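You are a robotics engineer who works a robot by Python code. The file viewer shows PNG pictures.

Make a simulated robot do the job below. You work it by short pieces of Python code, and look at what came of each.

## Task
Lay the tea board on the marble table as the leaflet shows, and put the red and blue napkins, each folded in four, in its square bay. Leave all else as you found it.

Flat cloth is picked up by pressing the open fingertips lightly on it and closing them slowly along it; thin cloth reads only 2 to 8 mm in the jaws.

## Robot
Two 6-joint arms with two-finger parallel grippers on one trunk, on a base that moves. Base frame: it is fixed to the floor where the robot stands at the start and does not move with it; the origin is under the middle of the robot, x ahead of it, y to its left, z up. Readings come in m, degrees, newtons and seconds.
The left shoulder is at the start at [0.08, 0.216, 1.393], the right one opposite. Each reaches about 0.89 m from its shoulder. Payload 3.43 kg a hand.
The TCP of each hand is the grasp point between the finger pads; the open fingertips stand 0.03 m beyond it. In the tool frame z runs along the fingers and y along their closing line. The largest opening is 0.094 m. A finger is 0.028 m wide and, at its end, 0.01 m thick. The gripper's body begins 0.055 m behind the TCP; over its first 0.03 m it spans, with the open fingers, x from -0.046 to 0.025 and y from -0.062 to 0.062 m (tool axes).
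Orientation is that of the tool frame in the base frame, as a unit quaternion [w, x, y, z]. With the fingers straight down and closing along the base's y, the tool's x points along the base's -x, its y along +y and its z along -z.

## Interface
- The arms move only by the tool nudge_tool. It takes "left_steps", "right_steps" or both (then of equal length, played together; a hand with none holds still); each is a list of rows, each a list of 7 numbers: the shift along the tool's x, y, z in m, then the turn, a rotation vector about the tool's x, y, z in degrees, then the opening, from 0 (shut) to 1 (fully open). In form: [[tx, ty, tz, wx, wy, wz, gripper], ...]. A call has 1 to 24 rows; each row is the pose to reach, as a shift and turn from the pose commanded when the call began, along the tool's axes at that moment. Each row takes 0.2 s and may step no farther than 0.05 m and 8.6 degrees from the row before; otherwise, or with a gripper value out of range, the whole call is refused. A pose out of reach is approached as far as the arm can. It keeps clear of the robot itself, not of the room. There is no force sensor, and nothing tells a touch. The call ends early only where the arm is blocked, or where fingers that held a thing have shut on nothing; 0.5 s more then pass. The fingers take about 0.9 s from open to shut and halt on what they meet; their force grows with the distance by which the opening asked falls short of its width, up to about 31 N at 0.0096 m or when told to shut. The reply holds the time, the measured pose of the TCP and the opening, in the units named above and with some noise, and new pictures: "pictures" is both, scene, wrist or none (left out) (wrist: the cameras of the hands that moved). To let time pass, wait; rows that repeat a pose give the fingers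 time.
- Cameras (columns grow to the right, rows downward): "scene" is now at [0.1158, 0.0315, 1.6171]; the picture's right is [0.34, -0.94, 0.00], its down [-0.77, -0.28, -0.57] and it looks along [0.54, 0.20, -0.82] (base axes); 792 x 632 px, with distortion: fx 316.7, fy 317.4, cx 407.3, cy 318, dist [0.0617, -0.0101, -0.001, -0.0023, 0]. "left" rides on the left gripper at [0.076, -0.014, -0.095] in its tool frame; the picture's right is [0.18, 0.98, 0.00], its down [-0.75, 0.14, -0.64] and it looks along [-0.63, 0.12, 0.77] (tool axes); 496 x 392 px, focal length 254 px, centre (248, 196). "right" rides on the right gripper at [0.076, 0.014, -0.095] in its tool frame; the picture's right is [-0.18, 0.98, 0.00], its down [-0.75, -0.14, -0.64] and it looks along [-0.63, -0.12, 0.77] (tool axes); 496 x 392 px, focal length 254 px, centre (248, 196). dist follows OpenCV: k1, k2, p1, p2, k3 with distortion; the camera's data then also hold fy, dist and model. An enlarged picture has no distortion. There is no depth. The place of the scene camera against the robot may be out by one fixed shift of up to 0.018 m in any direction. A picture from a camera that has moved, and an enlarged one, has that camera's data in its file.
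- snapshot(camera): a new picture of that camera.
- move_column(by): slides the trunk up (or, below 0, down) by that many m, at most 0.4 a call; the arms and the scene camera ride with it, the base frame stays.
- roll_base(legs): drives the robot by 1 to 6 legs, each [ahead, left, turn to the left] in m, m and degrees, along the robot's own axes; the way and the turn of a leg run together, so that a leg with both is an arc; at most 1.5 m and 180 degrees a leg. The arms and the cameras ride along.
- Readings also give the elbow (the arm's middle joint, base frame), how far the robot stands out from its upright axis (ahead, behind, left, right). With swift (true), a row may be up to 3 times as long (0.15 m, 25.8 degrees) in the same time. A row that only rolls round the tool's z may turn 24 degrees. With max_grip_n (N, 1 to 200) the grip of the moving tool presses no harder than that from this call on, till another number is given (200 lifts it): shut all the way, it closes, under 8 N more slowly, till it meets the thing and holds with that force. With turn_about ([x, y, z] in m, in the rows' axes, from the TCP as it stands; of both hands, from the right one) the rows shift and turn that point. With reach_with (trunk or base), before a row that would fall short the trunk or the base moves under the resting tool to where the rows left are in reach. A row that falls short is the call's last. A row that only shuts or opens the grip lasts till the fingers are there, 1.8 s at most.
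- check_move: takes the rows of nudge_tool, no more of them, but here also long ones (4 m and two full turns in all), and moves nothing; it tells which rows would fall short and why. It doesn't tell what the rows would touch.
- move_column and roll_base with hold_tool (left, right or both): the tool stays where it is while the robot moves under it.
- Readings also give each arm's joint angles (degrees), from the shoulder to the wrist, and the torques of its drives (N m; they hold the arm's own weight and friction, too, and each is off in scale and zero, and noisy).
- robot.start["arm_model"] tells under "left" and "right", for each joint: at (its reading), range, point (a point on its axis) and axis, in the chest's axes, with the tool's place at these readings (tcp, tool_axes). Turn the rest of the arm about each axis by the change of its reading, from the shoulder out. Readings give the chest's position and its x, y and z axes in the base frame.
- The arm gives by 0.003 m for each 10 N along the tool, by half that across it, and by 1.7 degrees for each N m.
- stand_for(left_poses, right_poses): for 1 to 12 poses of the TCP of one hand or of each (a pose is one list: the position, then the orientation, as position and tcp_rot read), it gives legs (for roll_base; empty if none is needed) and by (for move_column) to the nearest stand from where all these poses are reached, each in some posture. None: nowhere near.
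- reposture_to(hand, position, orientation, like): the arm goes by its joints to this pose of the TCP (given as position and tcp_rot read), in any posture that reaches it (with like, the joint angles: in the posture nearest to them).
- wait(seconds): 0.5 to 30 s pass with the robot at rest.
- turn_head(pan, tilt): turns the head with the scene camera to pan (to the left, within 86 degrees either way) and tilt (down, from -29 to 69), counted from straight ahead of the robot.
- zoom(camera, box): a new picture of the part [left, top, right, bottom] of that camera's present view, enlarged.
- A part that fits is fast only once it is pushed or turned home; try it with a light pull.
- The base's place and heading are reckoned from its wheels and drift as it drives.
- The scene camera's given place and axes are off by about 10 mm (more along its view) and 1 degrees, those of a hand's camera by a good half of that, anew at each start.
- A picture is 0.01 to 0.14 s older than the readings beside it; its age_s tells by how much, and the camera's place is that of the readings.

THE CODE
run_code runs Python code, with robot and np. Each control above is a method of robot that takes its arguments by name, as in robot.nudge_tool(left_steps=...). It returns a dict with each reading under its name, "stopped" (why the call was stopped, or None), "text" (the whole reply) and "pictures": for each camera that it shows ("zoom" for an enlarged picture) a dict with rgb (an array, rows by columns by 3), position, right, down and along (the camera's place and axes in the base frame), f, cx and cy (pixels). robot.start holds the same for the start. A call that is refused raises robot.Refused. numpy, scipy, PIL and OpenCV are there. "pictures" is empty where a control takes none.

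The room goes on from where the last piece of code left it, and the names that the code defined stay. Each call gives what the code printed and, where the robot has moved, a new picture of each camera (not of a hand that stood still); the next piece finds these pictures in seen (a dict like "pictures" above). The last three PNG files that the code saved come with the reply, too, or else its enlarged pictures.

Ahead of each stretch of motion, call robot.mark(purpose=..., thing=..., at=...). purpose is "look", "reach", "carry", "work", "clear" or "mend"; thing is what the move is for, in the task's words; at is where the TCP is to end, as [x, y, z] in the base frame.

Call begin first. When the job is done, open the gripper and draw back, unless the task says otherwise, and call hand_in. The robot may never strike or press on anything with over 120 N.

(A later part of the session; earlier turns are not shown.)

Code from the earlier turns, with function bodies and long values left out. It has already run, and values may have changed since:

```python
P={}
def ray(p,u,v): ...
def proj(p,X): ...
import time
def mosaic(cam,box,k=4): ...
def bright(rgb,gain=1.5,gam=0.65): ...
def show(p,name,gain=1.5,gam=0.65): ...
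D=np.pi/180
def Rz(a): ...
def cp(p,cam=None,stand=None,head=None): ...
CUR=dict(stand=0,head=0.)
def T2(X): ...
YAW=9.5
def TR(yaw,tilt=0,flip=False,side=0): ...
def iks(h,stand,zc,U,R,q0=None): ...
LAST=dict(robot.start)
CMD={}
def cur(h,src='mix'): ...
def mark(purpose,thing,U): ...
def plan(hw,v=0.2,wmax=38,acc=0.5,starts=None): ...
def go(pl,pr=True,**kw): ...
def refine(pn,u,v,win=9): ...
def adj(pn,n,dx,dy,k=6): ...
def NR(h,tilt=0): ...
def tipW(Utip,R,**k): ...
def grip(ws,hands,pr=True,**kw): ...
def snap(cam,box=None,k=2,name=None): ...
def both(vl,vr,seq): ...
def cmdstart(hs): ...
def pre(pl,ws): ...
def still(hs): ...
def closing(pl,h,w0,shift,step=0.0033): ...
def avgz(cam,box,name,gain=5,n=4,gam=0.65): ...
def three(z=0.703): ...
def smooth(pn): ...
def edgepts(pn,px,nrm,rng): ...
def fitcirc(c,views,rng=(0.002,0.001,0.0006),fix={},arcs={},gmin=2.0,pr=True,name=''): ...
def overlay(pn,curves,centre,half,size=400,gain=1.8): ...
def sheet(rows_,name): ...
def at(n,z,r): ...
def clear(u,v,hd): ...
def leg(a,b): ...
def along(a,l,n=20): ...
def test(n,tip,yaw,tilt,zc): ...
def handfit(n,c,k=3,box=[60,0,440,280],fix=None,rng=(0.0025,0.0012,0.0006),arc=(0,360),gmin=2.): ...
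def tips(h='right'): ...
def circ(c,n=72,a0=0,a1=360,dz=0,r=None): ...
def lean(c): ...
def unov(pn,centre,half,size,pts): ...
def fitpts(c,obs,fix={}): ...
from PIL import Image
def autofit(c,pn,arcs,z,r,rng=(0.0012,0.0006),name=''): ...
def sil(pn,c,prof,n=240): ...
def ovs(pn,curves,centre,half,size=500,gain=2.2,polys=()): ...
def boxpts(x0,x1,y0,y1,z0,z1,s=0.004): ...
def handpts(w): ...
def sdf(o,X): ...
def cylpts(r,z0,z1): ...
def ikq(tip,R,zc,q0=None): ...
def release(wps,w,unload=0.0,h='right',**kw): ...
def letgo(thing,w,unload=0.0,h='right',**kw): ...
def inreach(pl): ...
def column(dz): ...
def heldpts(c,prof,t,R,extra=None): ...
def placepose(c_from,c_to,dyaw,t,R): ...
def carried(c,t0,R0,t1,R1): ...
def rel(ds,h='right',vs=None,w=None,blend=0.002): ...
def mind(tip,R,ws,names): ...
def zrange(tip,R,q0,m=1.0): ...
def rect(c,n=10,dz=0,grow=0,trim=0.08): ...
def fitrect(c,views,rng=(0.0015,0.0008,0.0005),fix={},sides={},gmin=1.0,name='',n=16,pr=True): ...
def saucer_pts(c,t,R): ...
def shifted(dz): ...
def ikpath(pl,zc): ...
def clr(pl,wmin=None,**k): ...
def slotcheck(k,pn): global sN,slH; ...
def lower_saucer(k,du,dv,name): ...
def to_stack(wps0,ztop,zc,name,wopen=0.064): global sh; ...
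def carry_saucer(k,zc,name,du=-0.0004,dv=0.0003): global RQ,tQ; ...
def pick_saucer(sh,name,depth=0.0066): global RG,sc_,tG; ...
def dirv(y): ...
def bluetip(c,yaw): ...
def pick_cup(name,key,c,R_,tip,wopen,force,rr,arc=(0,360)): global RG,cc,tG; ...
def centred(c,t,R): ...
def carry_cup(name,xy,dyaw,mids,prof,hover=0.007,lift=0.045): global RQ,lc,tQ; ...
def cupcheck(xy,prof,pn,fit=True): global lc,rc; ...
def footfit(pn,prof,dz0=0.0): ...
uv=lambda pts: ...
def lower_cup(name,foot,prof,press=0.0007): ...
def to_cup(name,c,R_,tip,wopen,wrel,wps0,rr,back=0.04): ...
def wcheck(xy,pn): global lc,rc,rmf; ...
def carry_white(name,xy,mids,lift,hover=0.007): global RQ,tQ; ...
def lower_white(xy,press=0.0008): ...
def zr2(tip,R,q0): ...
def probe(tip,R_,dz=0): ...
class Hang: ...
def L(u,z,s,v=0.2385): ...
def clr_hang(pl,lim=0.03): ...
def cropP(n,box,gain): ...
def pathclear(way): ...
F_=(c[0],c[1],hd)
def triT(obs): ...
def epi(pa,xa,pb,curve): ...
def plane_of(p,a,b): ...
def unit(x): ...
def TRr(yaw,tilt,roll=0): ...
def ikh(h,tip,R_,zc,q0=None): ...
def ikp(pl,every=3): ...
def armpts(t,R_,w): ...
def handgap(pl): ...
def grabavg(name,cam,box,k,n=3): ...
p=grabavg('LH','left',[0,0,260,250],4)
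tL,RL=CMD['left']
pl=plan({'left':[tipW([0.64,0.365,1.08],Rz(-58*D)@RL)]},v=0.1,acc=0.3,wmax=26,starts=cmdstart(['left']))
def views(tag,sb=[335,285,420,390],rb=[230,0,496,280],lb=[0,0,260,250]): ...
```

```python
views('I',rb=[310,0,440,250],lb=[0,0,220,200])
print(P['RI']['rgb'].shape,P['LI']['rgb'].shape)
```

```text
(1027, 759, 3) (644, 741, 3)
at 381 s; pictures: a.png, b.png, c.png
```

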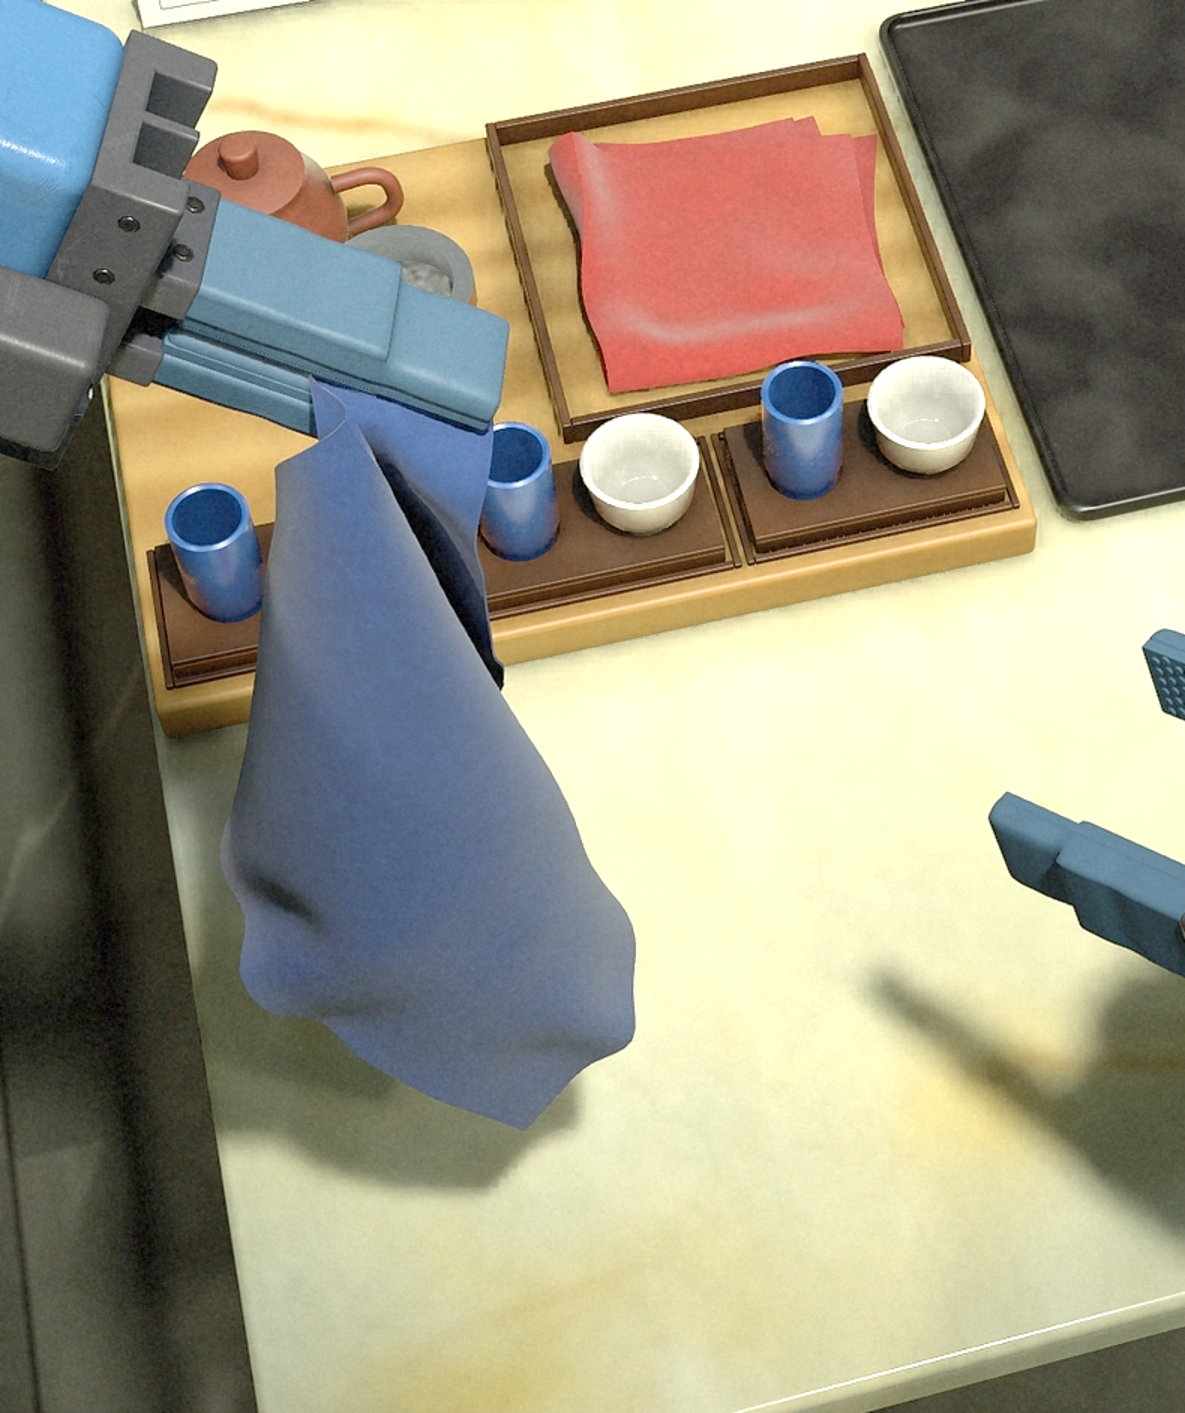

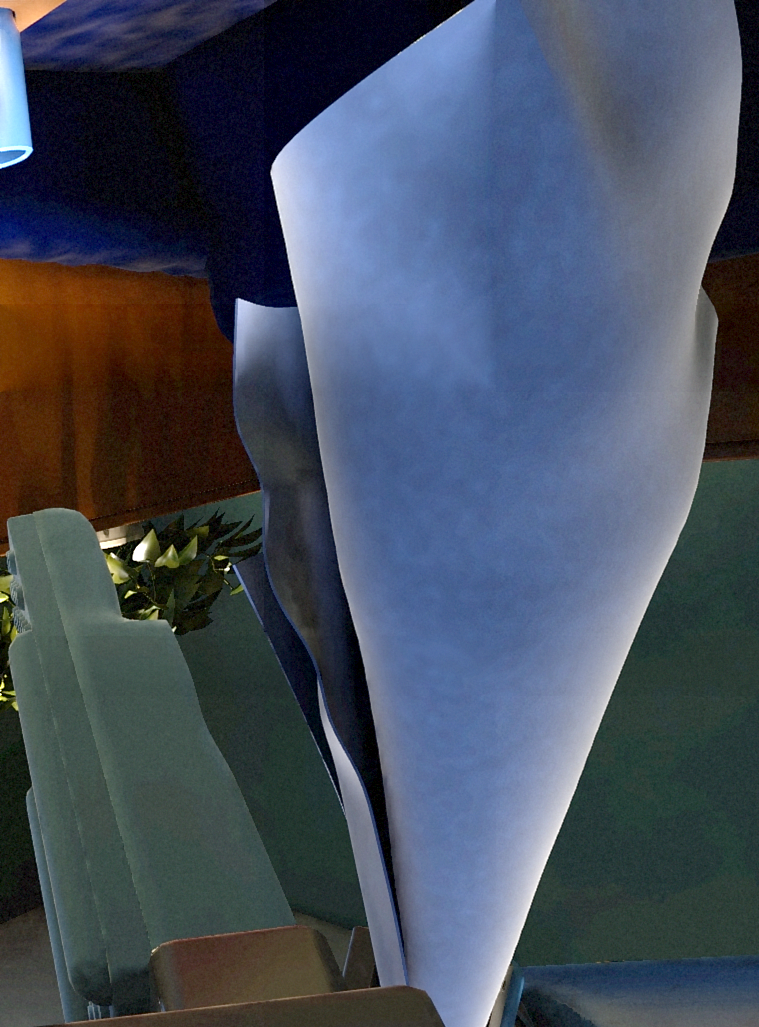

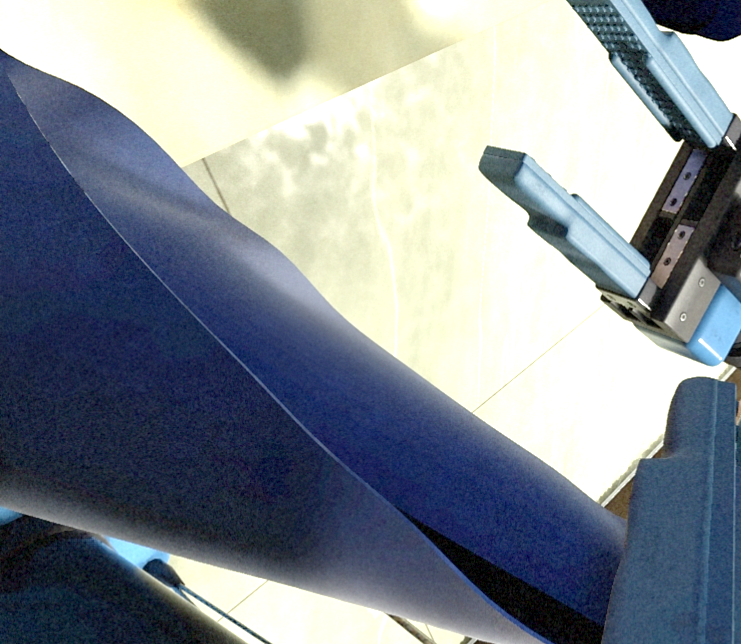

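```python
sideL=[(-110,0),(0,48),(50,72),(100,100),(150,133),(185,170),(230,215),(275,248),(310,285),(350,325),(410,370),(475,413),(540,458),(625,520)]
sideR=[(237,298),(234,350),(235,410),(245,445),(262,485),(264,540),(272,590),(300,635),(317,675),(328,725),(368,805),(390,900),(406,985)]
for xa in sideR: print('side',xa,epi('RI',xa,'LI',sideL))
e0L=[(-60,-70),(0,55),(50,143),(100,213),(160,280),(230,352),(290,412),(340,460),(400,508),(470,585),(530,635)]
for xa in [(233,565),(265,630),(300,710),(340,800)]: print('E0',xa,epi('RI',xa,'LI',e0L))
sideS=[(492/1.5,432/1.5),(486/1.5,490/1.5),(475/1.5,545/1.5),(486/1.5,600/1.5),(494/1.5,655/1.5),(503/1.5,668/1.5),(503/1.5,690/1.5)]
for xa in sideR[4:]: print('sideS',xa,epi('RI',xa,'SI',sideS))
print(triT([('RI',272,168),('SI',636/1.5,945/1.5)]))
```

```text
side (237, 298) (array([0.6561, 0.3732, 0.8629]), 0.0022, array([-110.,    0.]))
side (234, 350) (array([0.6602, 0.3765, 0.8743]), 0.0025, array([-110.,    0.]))
side (235, 410) (array([0.665 , 0.381 , 0.8886]), 0.0024, array([-110.,    0.]))
side (245, 445) (array([0.6672, 0.3847, 0.8978]), 0.0012, array([-110.,    0.]))
side (262, 485) (array([0.6514, 0.3693, 0.9066]), 0.0, array([53., 74.]))
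side (264, 540) (array([0.6534, 0.3716, 0.9205]), 0.0, array([81., 89.]))
side (272, 590) (array([0.6513, 0.371 , 0.9331]), 0.0, array([131., 120.]))
side (300, 635) (array([0.6425, 0.3697, 0.944 ]), 0.0, array([194., 179.]))
side (317, 675) (array([0.6388, 0.3709, 0.9543]), 0.0, array([232., 216.]))
side (328, 725) (array([0.6369, 0.3717, 0.9675]), 0.0001, array([276., 249.]))
side (368, 805) (array([0.6273, 0.3733, 0.9879]), 0.0, array([356., 330.]))
side (390, 900) (array([0.6212, 0.3726, 1.0126]), 0.0, array([453., 398.]))
side (406, 985) (array([0.617 , 0.3724, 1.0357]), 0.0, array([540., 458.]))
E0 (233, 565) (array([0.6746, 0.384 , 0.9295]), 0.0001, array([-27.,  -1.]))
E0 (265, 630) (array([0.6719, 0.3926, 0.9499]), 0.0001, array([10., 73.]))
E0 (300, 710) (array([0.669 , 0.4024, 0.9763]), 0.0, array([ 71., 172.]))
E0 (340, 800) (array([0.6612, 0.4089, 1.0057]), 0.0001, array([191., 312.]))
sideS (262, 485) (array([0.6589, 0.3744, 0.9087]), 0.0029, array([335., 460.]))
sideS (264, 540) (array([0.6545, 0.3729, 0.9207]), 0.0, array([335., 459.]))
sideS (272, 590) (array([0.6521, 0.372 , 0.9334]), 0.0, array([335., 447.]))
sideS (300, 635) (array([0.6446, 0.3724, 0.9448]), 0.0, array([335., 448.]))
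sideS (317, 675) (array([0.6404, 0.3729, 0.955 ]), 0.0, array([334., 443.]))
sideS (328, 725) (array([0.6386, 0.3741, 0.9685]), 0.0, array([328., 429.]))
sideS (368, 805) (array([0.6279, 0.3743, 0.9884]), 0.0, array([327., 424.]))
sideS (390, 900) (array([0.6222, 0.3742, 1.0135]), 0.0, array([324., 400.]))
sideS (406, 985) (array([0.6184, 0.3745, 1.0373]), 0.0001, array([318., 372.]))
(array([0.6152, 0.3452, 0.8408]), [0.0088, 0.0088])
at 381 s; pictures: none, as the robot has not moved
```

```python
pl=plan({'right':[tipW([0.645,0.255,0.915],TR(62,76),w=0.045,blend=0.04),tipW([0.664,0.305,0.925],TR(86,83),w=0.035)]},v=0.12,acc=0.3,wmax=28,starts=cmdstart(['right'])); ikp(pl); handgap(pl); clr(pl)
if inreach(pl):
    mark('mend','blue napkin: take the next corner with the right hand',pl['path']['right'][-1][0]); r=go(pl)
    views('J',rb=[120,0,400,270],lb=[0,0,220,200])
```

```text
right 12 rows; worst e 0.0 max step [2, 5, 0, 8, 2, 5, 4] min|J6| 62.4 end [16, 29, 0, 40, 79, -99, -113] J7 -113.0 -79.4 J5 65.5 79.0
  hands gap (0.143, 11)
  clear: []
t 383.3 chest [0.0978 0.4278 1.4004] -0.31
  left [0.6476 0.3896 1.0934] read-cam [ 0.7 -0.3 -0.8] z [-0.273 -0.839 -0.471] y [-0.062 -0.473  0.879] w 0.0058 q [-8.5, 31.6, 0.0, 79.1, 65.9, -107.4, -160.4] tq [0.38, 17.17, 0.85, 7.92, 1.04, 0.3, 0.07]
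  right [0.6615 0.2753 0.929 ] read-cam [ 1.4 -0.   2.2] z [ 0.066  0.99  -0.127] y [-0.998  0.067  0.005] w 0.0367 q [16.1, 28.9, 0.0, 41.1, 78.7, -99.2, -111.7] tq [-0.16, 16.54, -0.27, 5.68, 1.02, -0.58, 0.08]
  err right [-0.4 -0.   0.3] [-0.26  0.26  0.17]
at 400 s; pictures: scene, right, a.png, b.png, c.png
```

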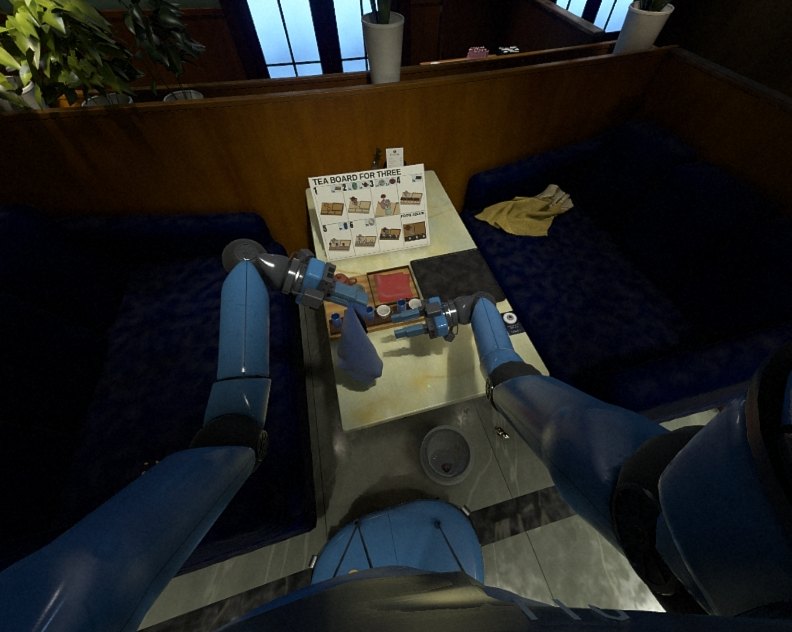

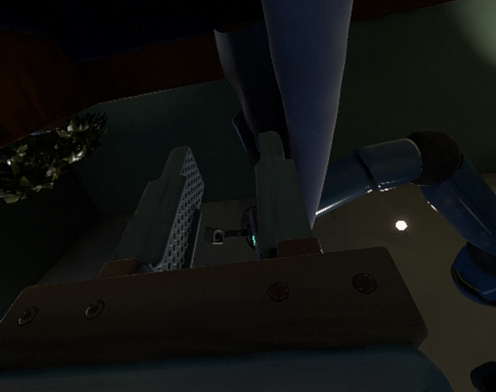

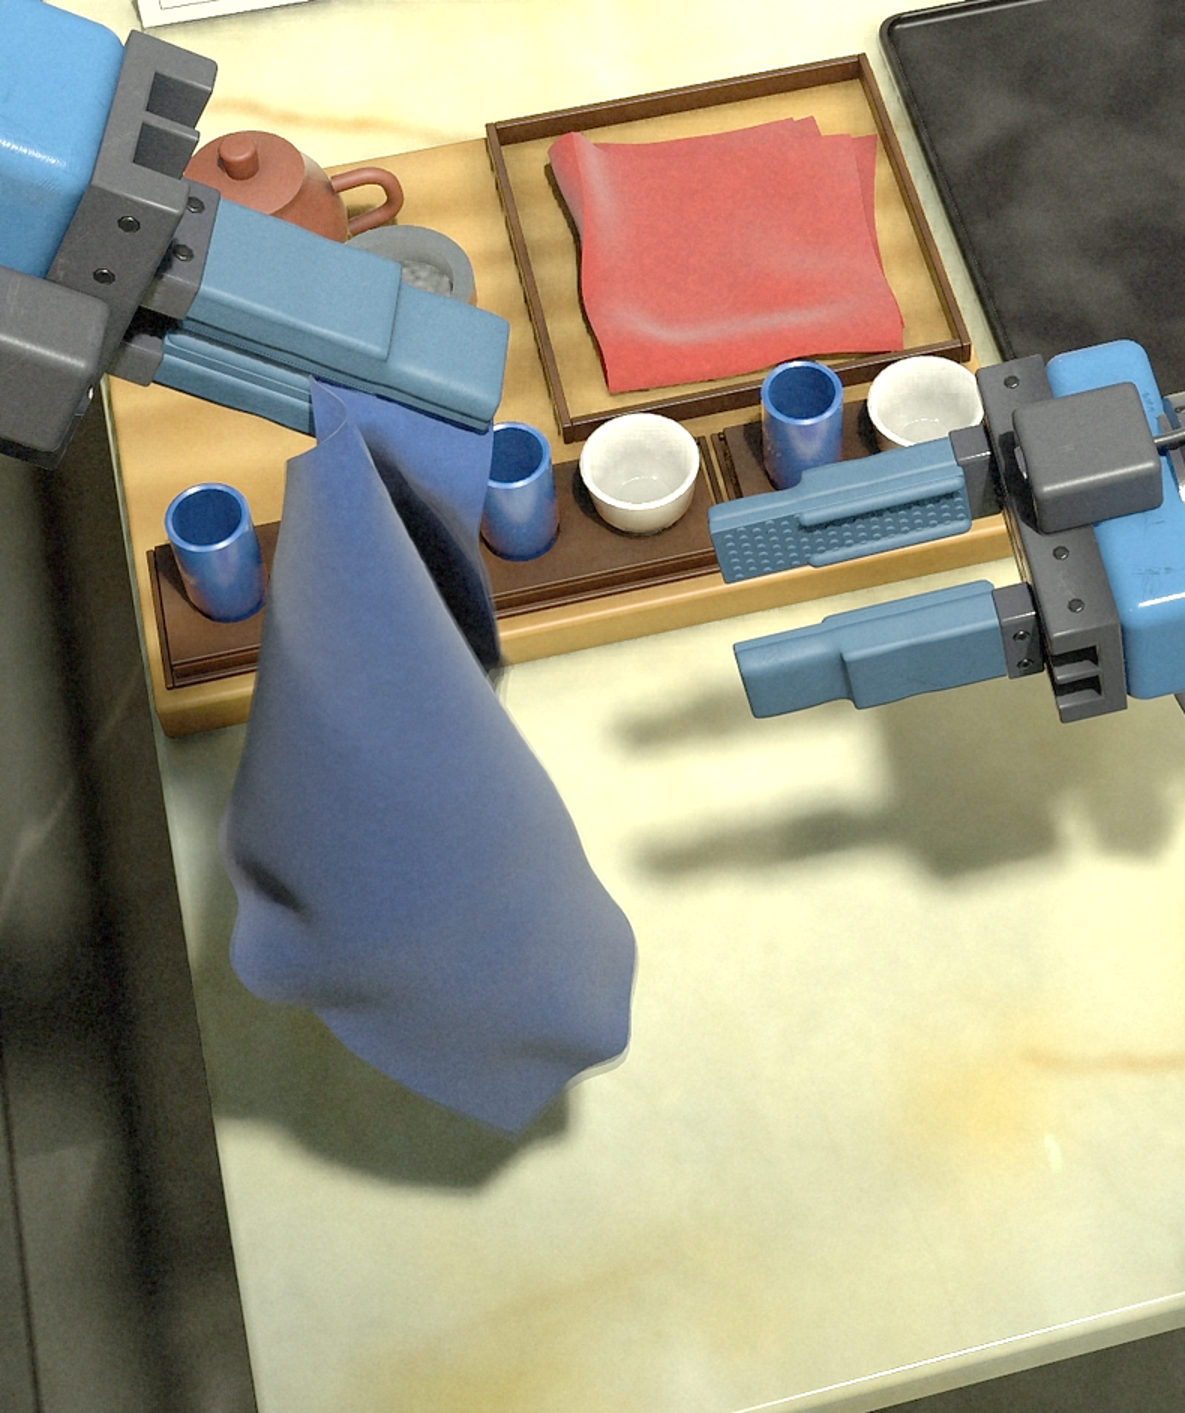

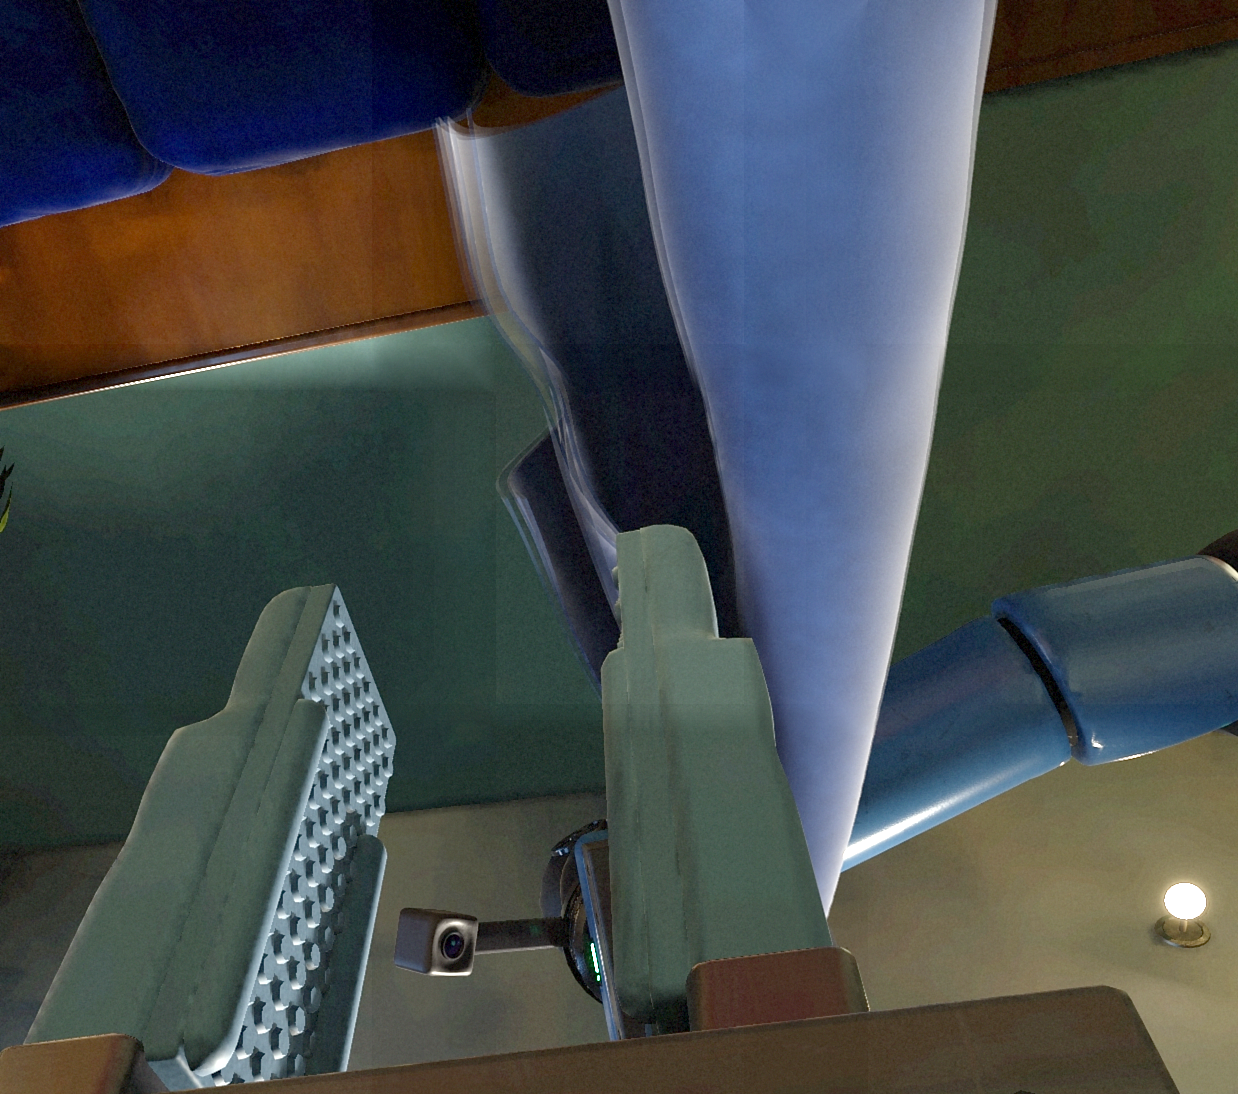

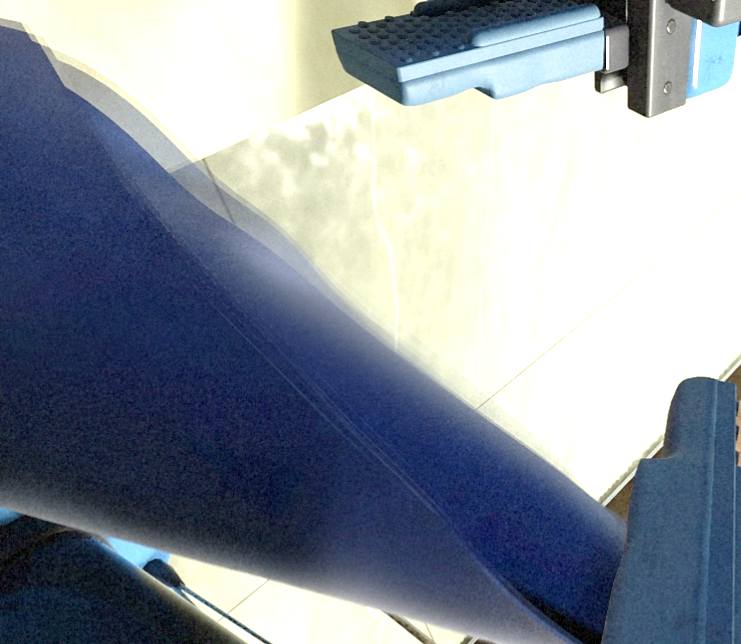

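```python
ims=[]
for i in range(4):
    p=dict(robot.zoom(camera='right',box=[170,0,336,131])['pictures']['zoom']); p.update(cam='right',stand=4,head=CUR['head']); P['RK%d'%i]=p; ims.append(bright(p['rgb'],6,0.65))
Image.fromarray(np.vstack([np.hstack(ims[:2]),np.hstack(ims[2:])])).resize((1984,1568),Image.BICUBIC).save('b.png')
print(triT([('RI',237,298),('RJ',450,120)]),triT([('RI',233,565),('RJ',502,485)]))
print(robot.snapshot(camera='right')['text'][:200])
```

```text
(array([0.6693, 0.3854, 0.8622]), [0.0006, 0.0006]) (array([0.6753, 0.3855, 0.9283]), [0.0014, 0.0014])
taken
at 403 s; pictures: b.png
```

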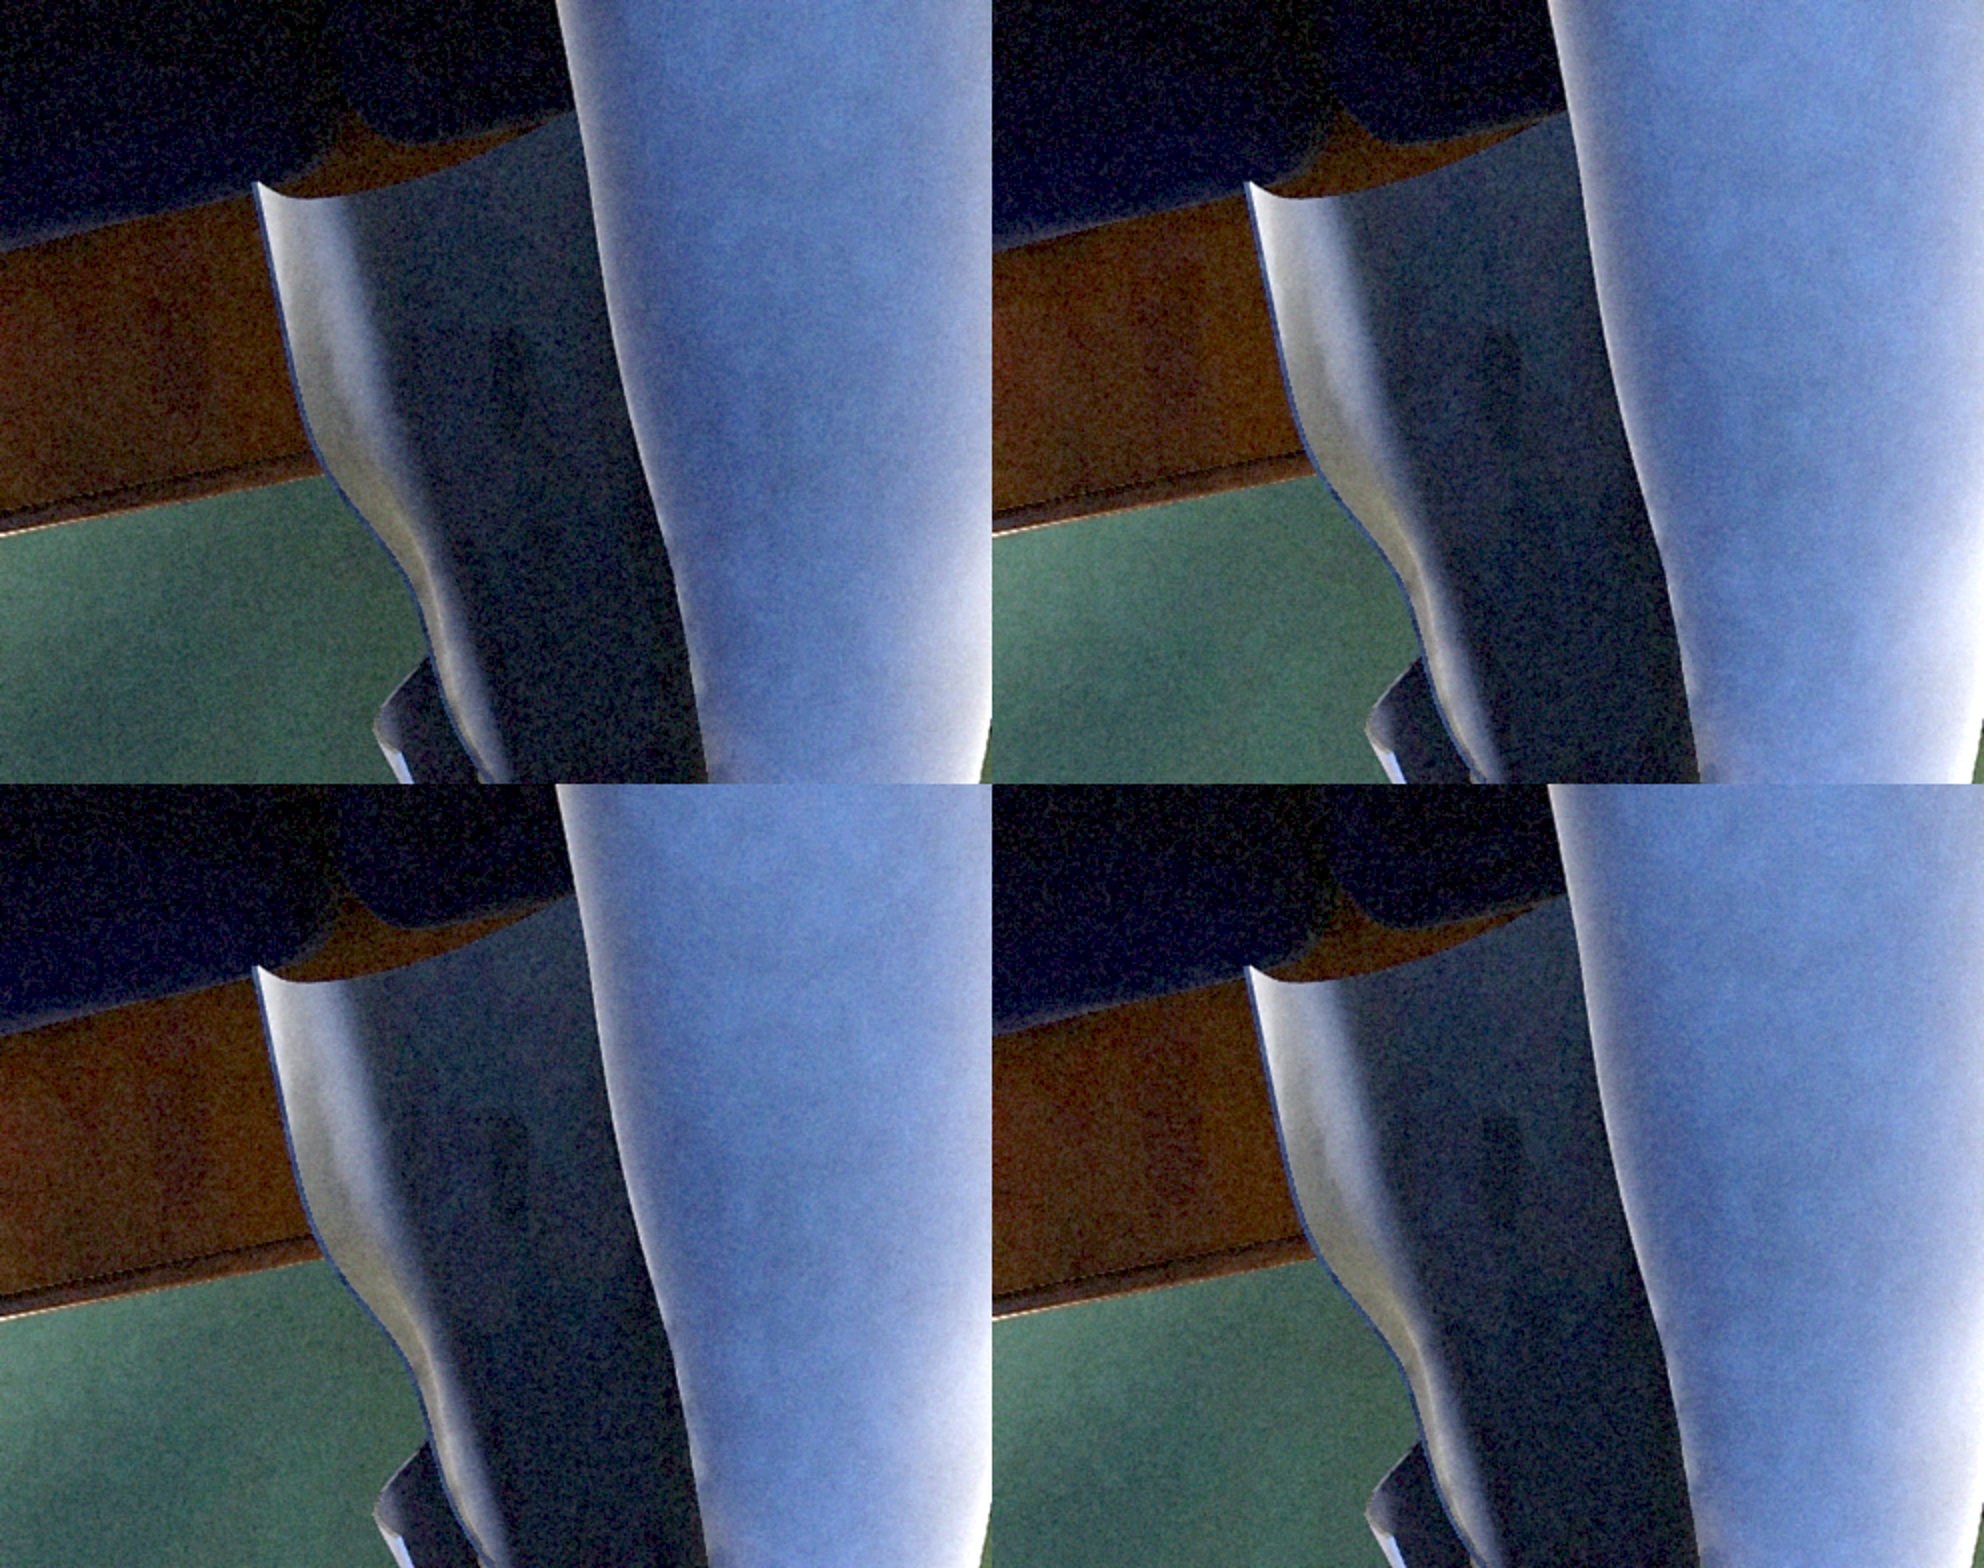

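```python
C1,res=triT([('RI',237,298),('RK0',257/2,182/2)]); print(C1,res)
sideK=[(257,182),(275,280),(295,380),(310,440),(345,500),(400,560),(425,620),(440,690),(465,750),(490,783)]
for xa in sideR[:6]: print(xa,epi('RI',xa,'RK0',np.array(sideK)/2))
tL,RL=cur('left')
for zc in (1.40,1.37,1.35,1.33):
    print(zc,'left',iks('left',F_,zc,tL,RL,LAST['left_joint angles'])[:2])
    for yaw,tilt in ((86,80),(95,82),(102,82),(102,90)):
        print('   ',yaw,tilt,ikh('right',[0.664,0.404,0.876],TR(yaw,tilt),zc,LAST['right_joint angles'])[:2])
```

```text
[0.6735 0.3904 0.8618] [0.0006, 0.0006]
(237, 298) (array([0.6735, 0.3904, 0.8618]), 0.0006, array([128.,  91.]))
(234, 350) (array([0.6737, 0.3884, 0.8736]), 0.0, array([139., 145.]))
(235, 410) (array([0.6736, 0.3874, 0.8887]), 0.0, array([153., 213.]))
(245, 445) (array([0.6709, 0.3873, 0.8979]), 0.0, array([172., 249.]))
(262, 485) (array([0.6645, 0.3853, 0.9085]), 0.0, array([203., 288.]))
(264, 540) (array([0.6627, 0.3829, 0.9225]), 0.0, array([219., 343.]))
1.4 left (array([  -9.,   32.,    0.,   79.,   66., -107., -160.]), 0.0)
    86 80 (array([   4.,   31.,    0.,   29.,   81.,  -86., -120.]), 0.0)
    95 82 (array([   4.,   40.,    0.,   13.,   77.,  -89., -128.]), 0.0168)
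    102 82 (array([   4.,   42.,    0.,   13.,   73.,  -92., -128.]), 0.031)
    102 90 (array([   4.,   40.,    0.,   13.,   79.,  -93., -129.]), 0.0472)
1.37 left (array([  -9.,   33.,    0.,   82.,   67., -109., -156.]), 0.0)
    86 80 (array([   4.,   25.,    0.,   46.,   80.,  -87., -109.]), 0.0)
    95 82 (array([   4.,   42.,    0.,   13.,   78.,  -93., -126.]), 0.0025)
    102 82 (array([   4.,   44.,    0.,   13.,   74.,  -95., -126.]), 0.0171)
    102 90 (array([   4.,   42.,    0.,   13.,   79.,  -97., -127.]), 0.0328)
1.35 left (array([  -9.,   34.,    0.,   84.,   68., -110., -153.]), 0.0)
    86 80 (array([   4.,   23.,    0.,   53.,   80.,  -88., -104.]), 0.0)
    95 82 (array([   4.,   34.,    0.,   32.,   79.,  -95., -115.]), 0.0)
    102 82 (array([   4.,   45.,    0.,   13.,   74.,  -97., -125.]), 0.0081)
    102 90 (array([   4.,   43.,    0.,   13.,   80.,  -99., -126.]), 0.0234)
1.33 left (array([  -9.,   36.,    0.,   86.,   69., -111., -150.]), 0.0)
    86 80 (array([   4.,   21.,    0.,   59.,   80.,  -89., -100.]), 0.0)
    95 82 (array([   4.,   31.,    0.,   42.,   79.,  -97., -108.]), 0.0)
    102 82 (array([   4.,   43.,    0.,   19.,   75., -100., -121.]), 0.0)
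    102 90 (array([   4.,   44.,    0.,   13.,   80., -101., -125.]), 0.0142)
at 403 s; pictures: none, as the robot has not moved
```

```python
p=grabavg('LK','left',[0,0,220,200],3,n=1); show(p,'c',gain=5)
p=grabavg('SK','scene',[335,285,420,390],6,n=2); Image.fromarray(bright(p['rgb'],3.2,0.65)).resize((int(p['rgb'].shape[1]*1.5),int(p['rgb'].shape[0]*1.5)),Image.BICUBIC).save('a.png')
p=grabavg('RK','right',[170,0,336,200],4,n=2); show(p,'b',gain=7)
```

```text
at 403 s; pictures: c.png, a.png, b.png
```

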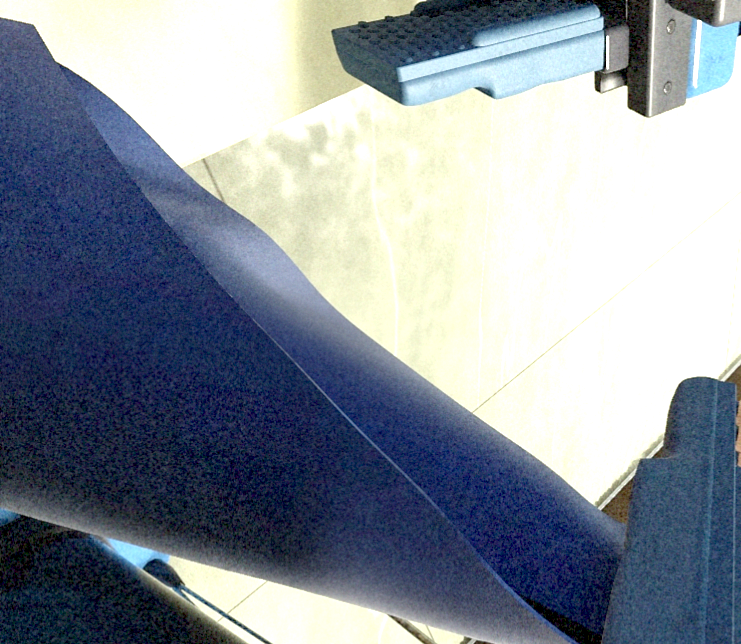

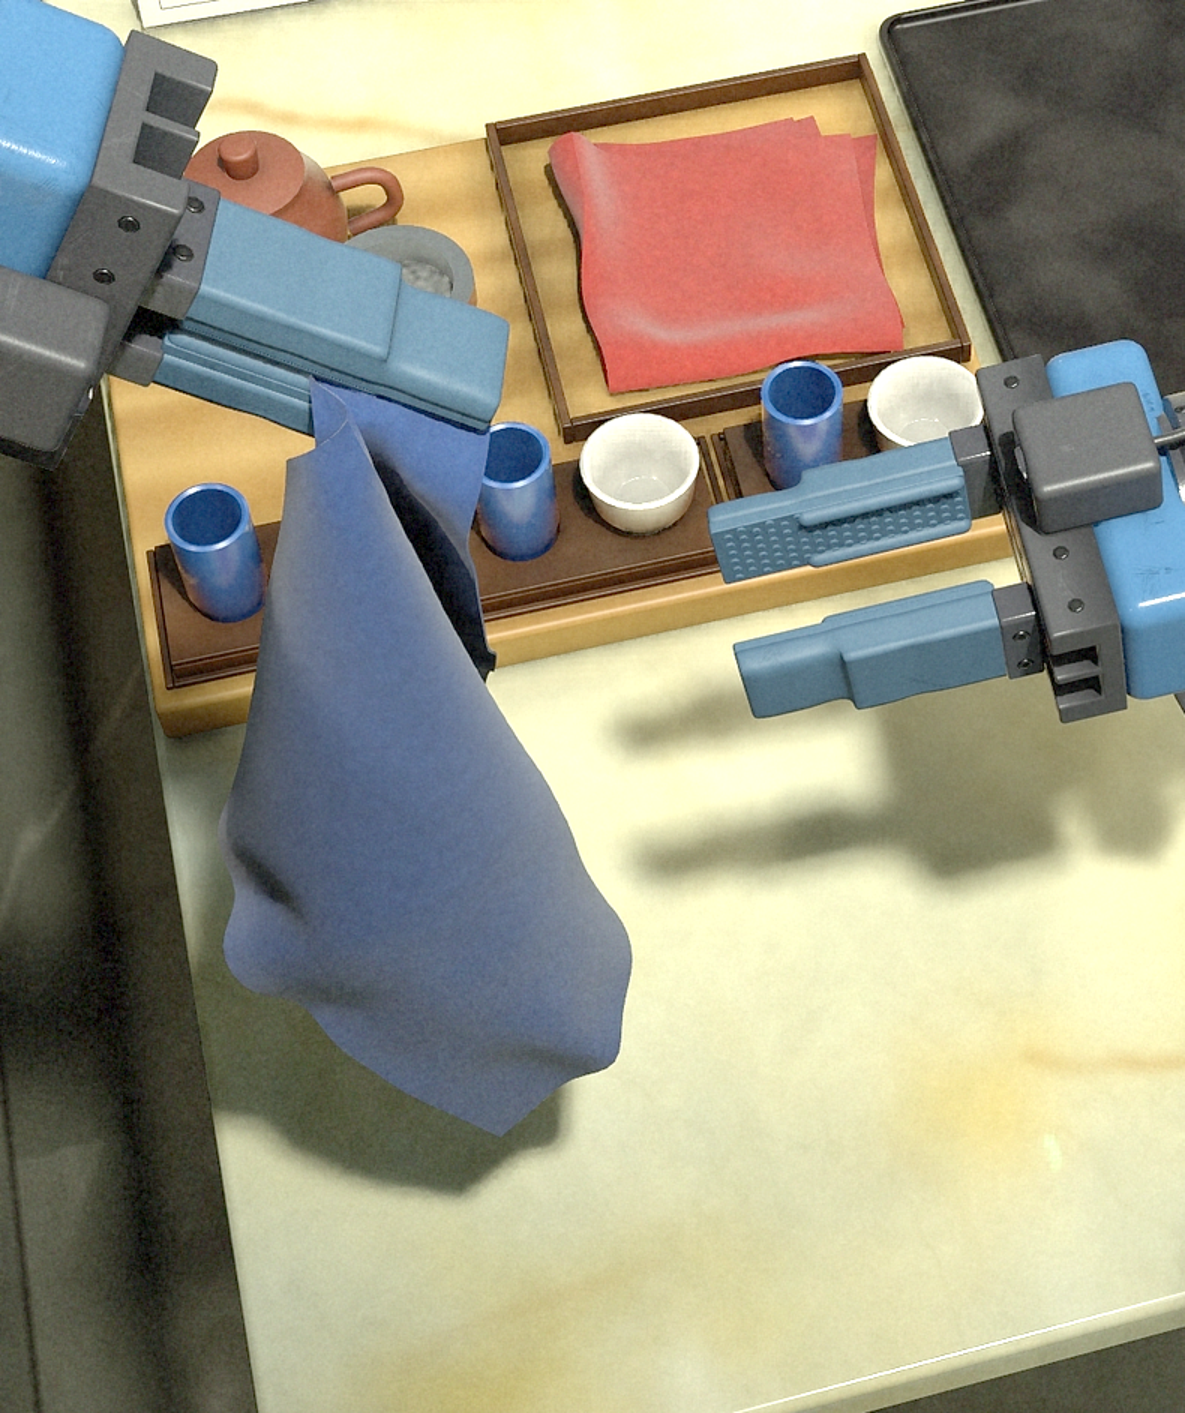

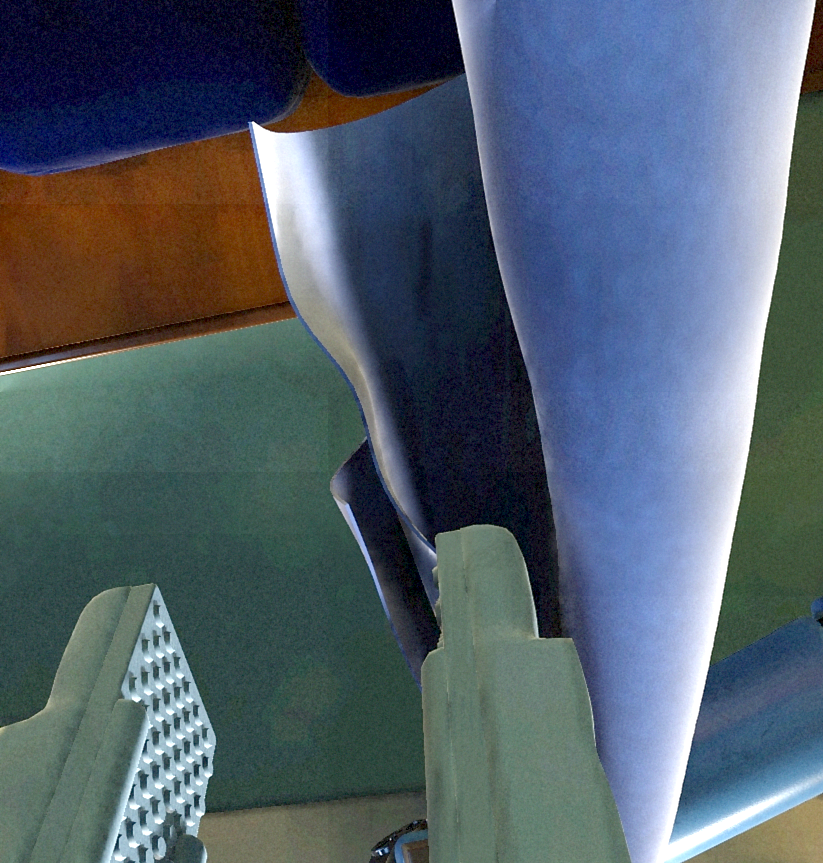

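```python
print('C0b',triT([('RK',335,495),('LK',33,23)]))
sideL=[(0,35),(60,63),(100,90),(140,125),(180,165),(220,200),(265,230),(300,270),(330,305),(380,345),(440,388),(520,445)]
for xa in [(251,123),(265,200),(283,280),(310,330),(350,385),(370,450),(395,510),(435,555)]: print(xa,epi('RK',xa,'LK',sideL))
for xs in [(494,668),(495,653),(486,650),(483,615),(470,540)]:
    print('S',xs,epi('SK',np.array(xs)/1.5,'RK',[(251,123),(265,200),(283,280),(310,330),(350,385),(370,450),(395,510),(435,555)]))
pS=cp('SK')
for v_ in (0.365,0.37,0.375,0.38,0.385,0.39):
    o,d=ray(cp('RK'),251,123); o,d=T2(o),T2(d); X=o+d*(v_-o[1])/d[1]; print(v_,X.round(4),(proj(pS,Rz(YAW*D)@X)[0]*1.5).round(0),proj(cp('LK'),Rz(YAW*D)@X)[0].round(0))
```

```text
C0b (array([0.6696, 0.376 , 0.9269]), [0.0012, 0.0012])
(251, 123) (array([0.6564, 0.3585, 0.8662]), 0.0111, array([ 0., 35.]))
(265, 200) (array([0.659 , 0.3625, 0.8763]), 0.0099, array([ 0., 35.]))
(283, 280) (array([0.6617, 0.3673, 0.8881]), 0.0081, array([ 0., 35.]))
(310, 330) (array([0.6622, 0.3707, 0.8965]), 0.0055, array([ 0., 35.]))
(350, 385) (array([0.6617, 0.3746, 0.9066]), 0.0014, array([ 0., 35.]))
(370, 450) (array([0.662 , 0.3761, 0.9189]), 0.0, array([27., 48.]))
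(395, 510) (array([0.6592, 0.3741, 0.9309]), 0.0, array([86., 81.]))
(435, 555) (array([0.6527, 0.3728, 0.9409]), 0.0, array([146., 131.]))
S (494, 668) (array([0.6608, 0.374 , 0.9226]), 0.0, array([379., 471.]))
S (495, 653) (array([0.653 , 0.3734, 0.9413]), 0.0003, array([435., 555.]))
S (486, 650) (array([0.6536, 0.3757, 0.9424]), 0.0006, array([435., 555.]))
S (483, 615) (array([0.6575, 0.3759, 0.9456]), 0.0054, array([435., 555.]))
S (470, 540) (array([0.6659, 0.3781, 0.9534]), 0.0156, array([435., 555.]))
0.365 [0.6686 0.365  0.8629] [538. 746.] [-116.  -92.]
0.37 [0.6696 0.37   0.8628] [522. 747.] [-146.  -93.]
0.375 [0.6706 0.375  0.8627] [505. 748.] [-179.  -94.]
0.38 [0.6717 0.38   0.8626] [488. 749.] [-212.  -95.]
0.385 [0.6727 0.385  0.8625] [471. 750.] [-247.  -97.]
0.39 [0.6737 0.39   0.8624] [454. 751.] [-284.  -98.]
at 403 s; pictures: none, as the robot has not moved
```

```python
Rg=TR(87,80)
pl=plan({'right':[tipW([0.667,0.345,0.884],Rg,w=0.04,v=0.09,blend=0.02),tipW([0.669,0.402,0.875],Rg,w=0.04,v=0.05)]},acc=0.3,starts=cmdstart(['right'])); ikp(pl); handgap(pl); clr(pl)
def z1(name,cam,box,f,gain=6):
    p=dict(robot.zoom(camera=cam,box=box)['pictures']['zoom']); p.update(cam=cam,stand=CUR['stand'],head=CUR['head']); P[name]=p
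    im=Image.fromarray(bright(p['rgb'],gain,0.65)); im=im.resize((992,784),Image.BICUBIC) if cam!='scene' else im; im.save(f+'.png'); return p
if inreach(pl):
    mark('mend','blue napkin: take the next corner with the right hand',pl['path']['right'][-1][0]); r=go(pl)
    z1('RM','right',[140,50,340,208],'b',7); z1('SM','scene',[335,300,435,380],'a',3); z1('LM','left',[0,0,220,174],'c',5)
```

```text
right 11 rows; worst e 0.0 max step [2, 2, 0, 5, 1, 2, 3] min|J6| 85.0 end [5, 39, 0, 13, 81, -85, -128] J7 -128.0 -111.7 J5 77.0 81.0
  hands gap (0.139, 10)
  clear: []
t 405.7 chest [0.0979 0.4278 1.4004] -0.31
  left [0.6475 0.3895 1.0934] read-cam [ 0.8 -0.2 -0.9] z [-0.273 -0.839 -0.471] y [-0.062 -0.473  0.879] w 0.0058 q [-8.5, 31.7, 0.0, 79.1, 65.9, -107.4, -160.4] tq [0.89, 17.37, 0.87, 8.6, 1.1, 0.43, 0.05]
  right [0.6672 0.3724 0.8801] read-cam [0.2 0.2 1.1] z [ 0.052  0.984 -0.171] y [-0.999  0.054  0.006] w 0.0396 q [4.5, 35.7, 0.0, 19.6, 80.8, -85.8, -124.2] tq [-0.32, 18.69, -0.34, 4.57, 1.06, -0.65, 0.05]
  err right [-0.2 -0.1 -0.1] [ 0.16  0.34 -0.09]
at 406 s; pictures: scene, right, b.png, a.png, c.png
```

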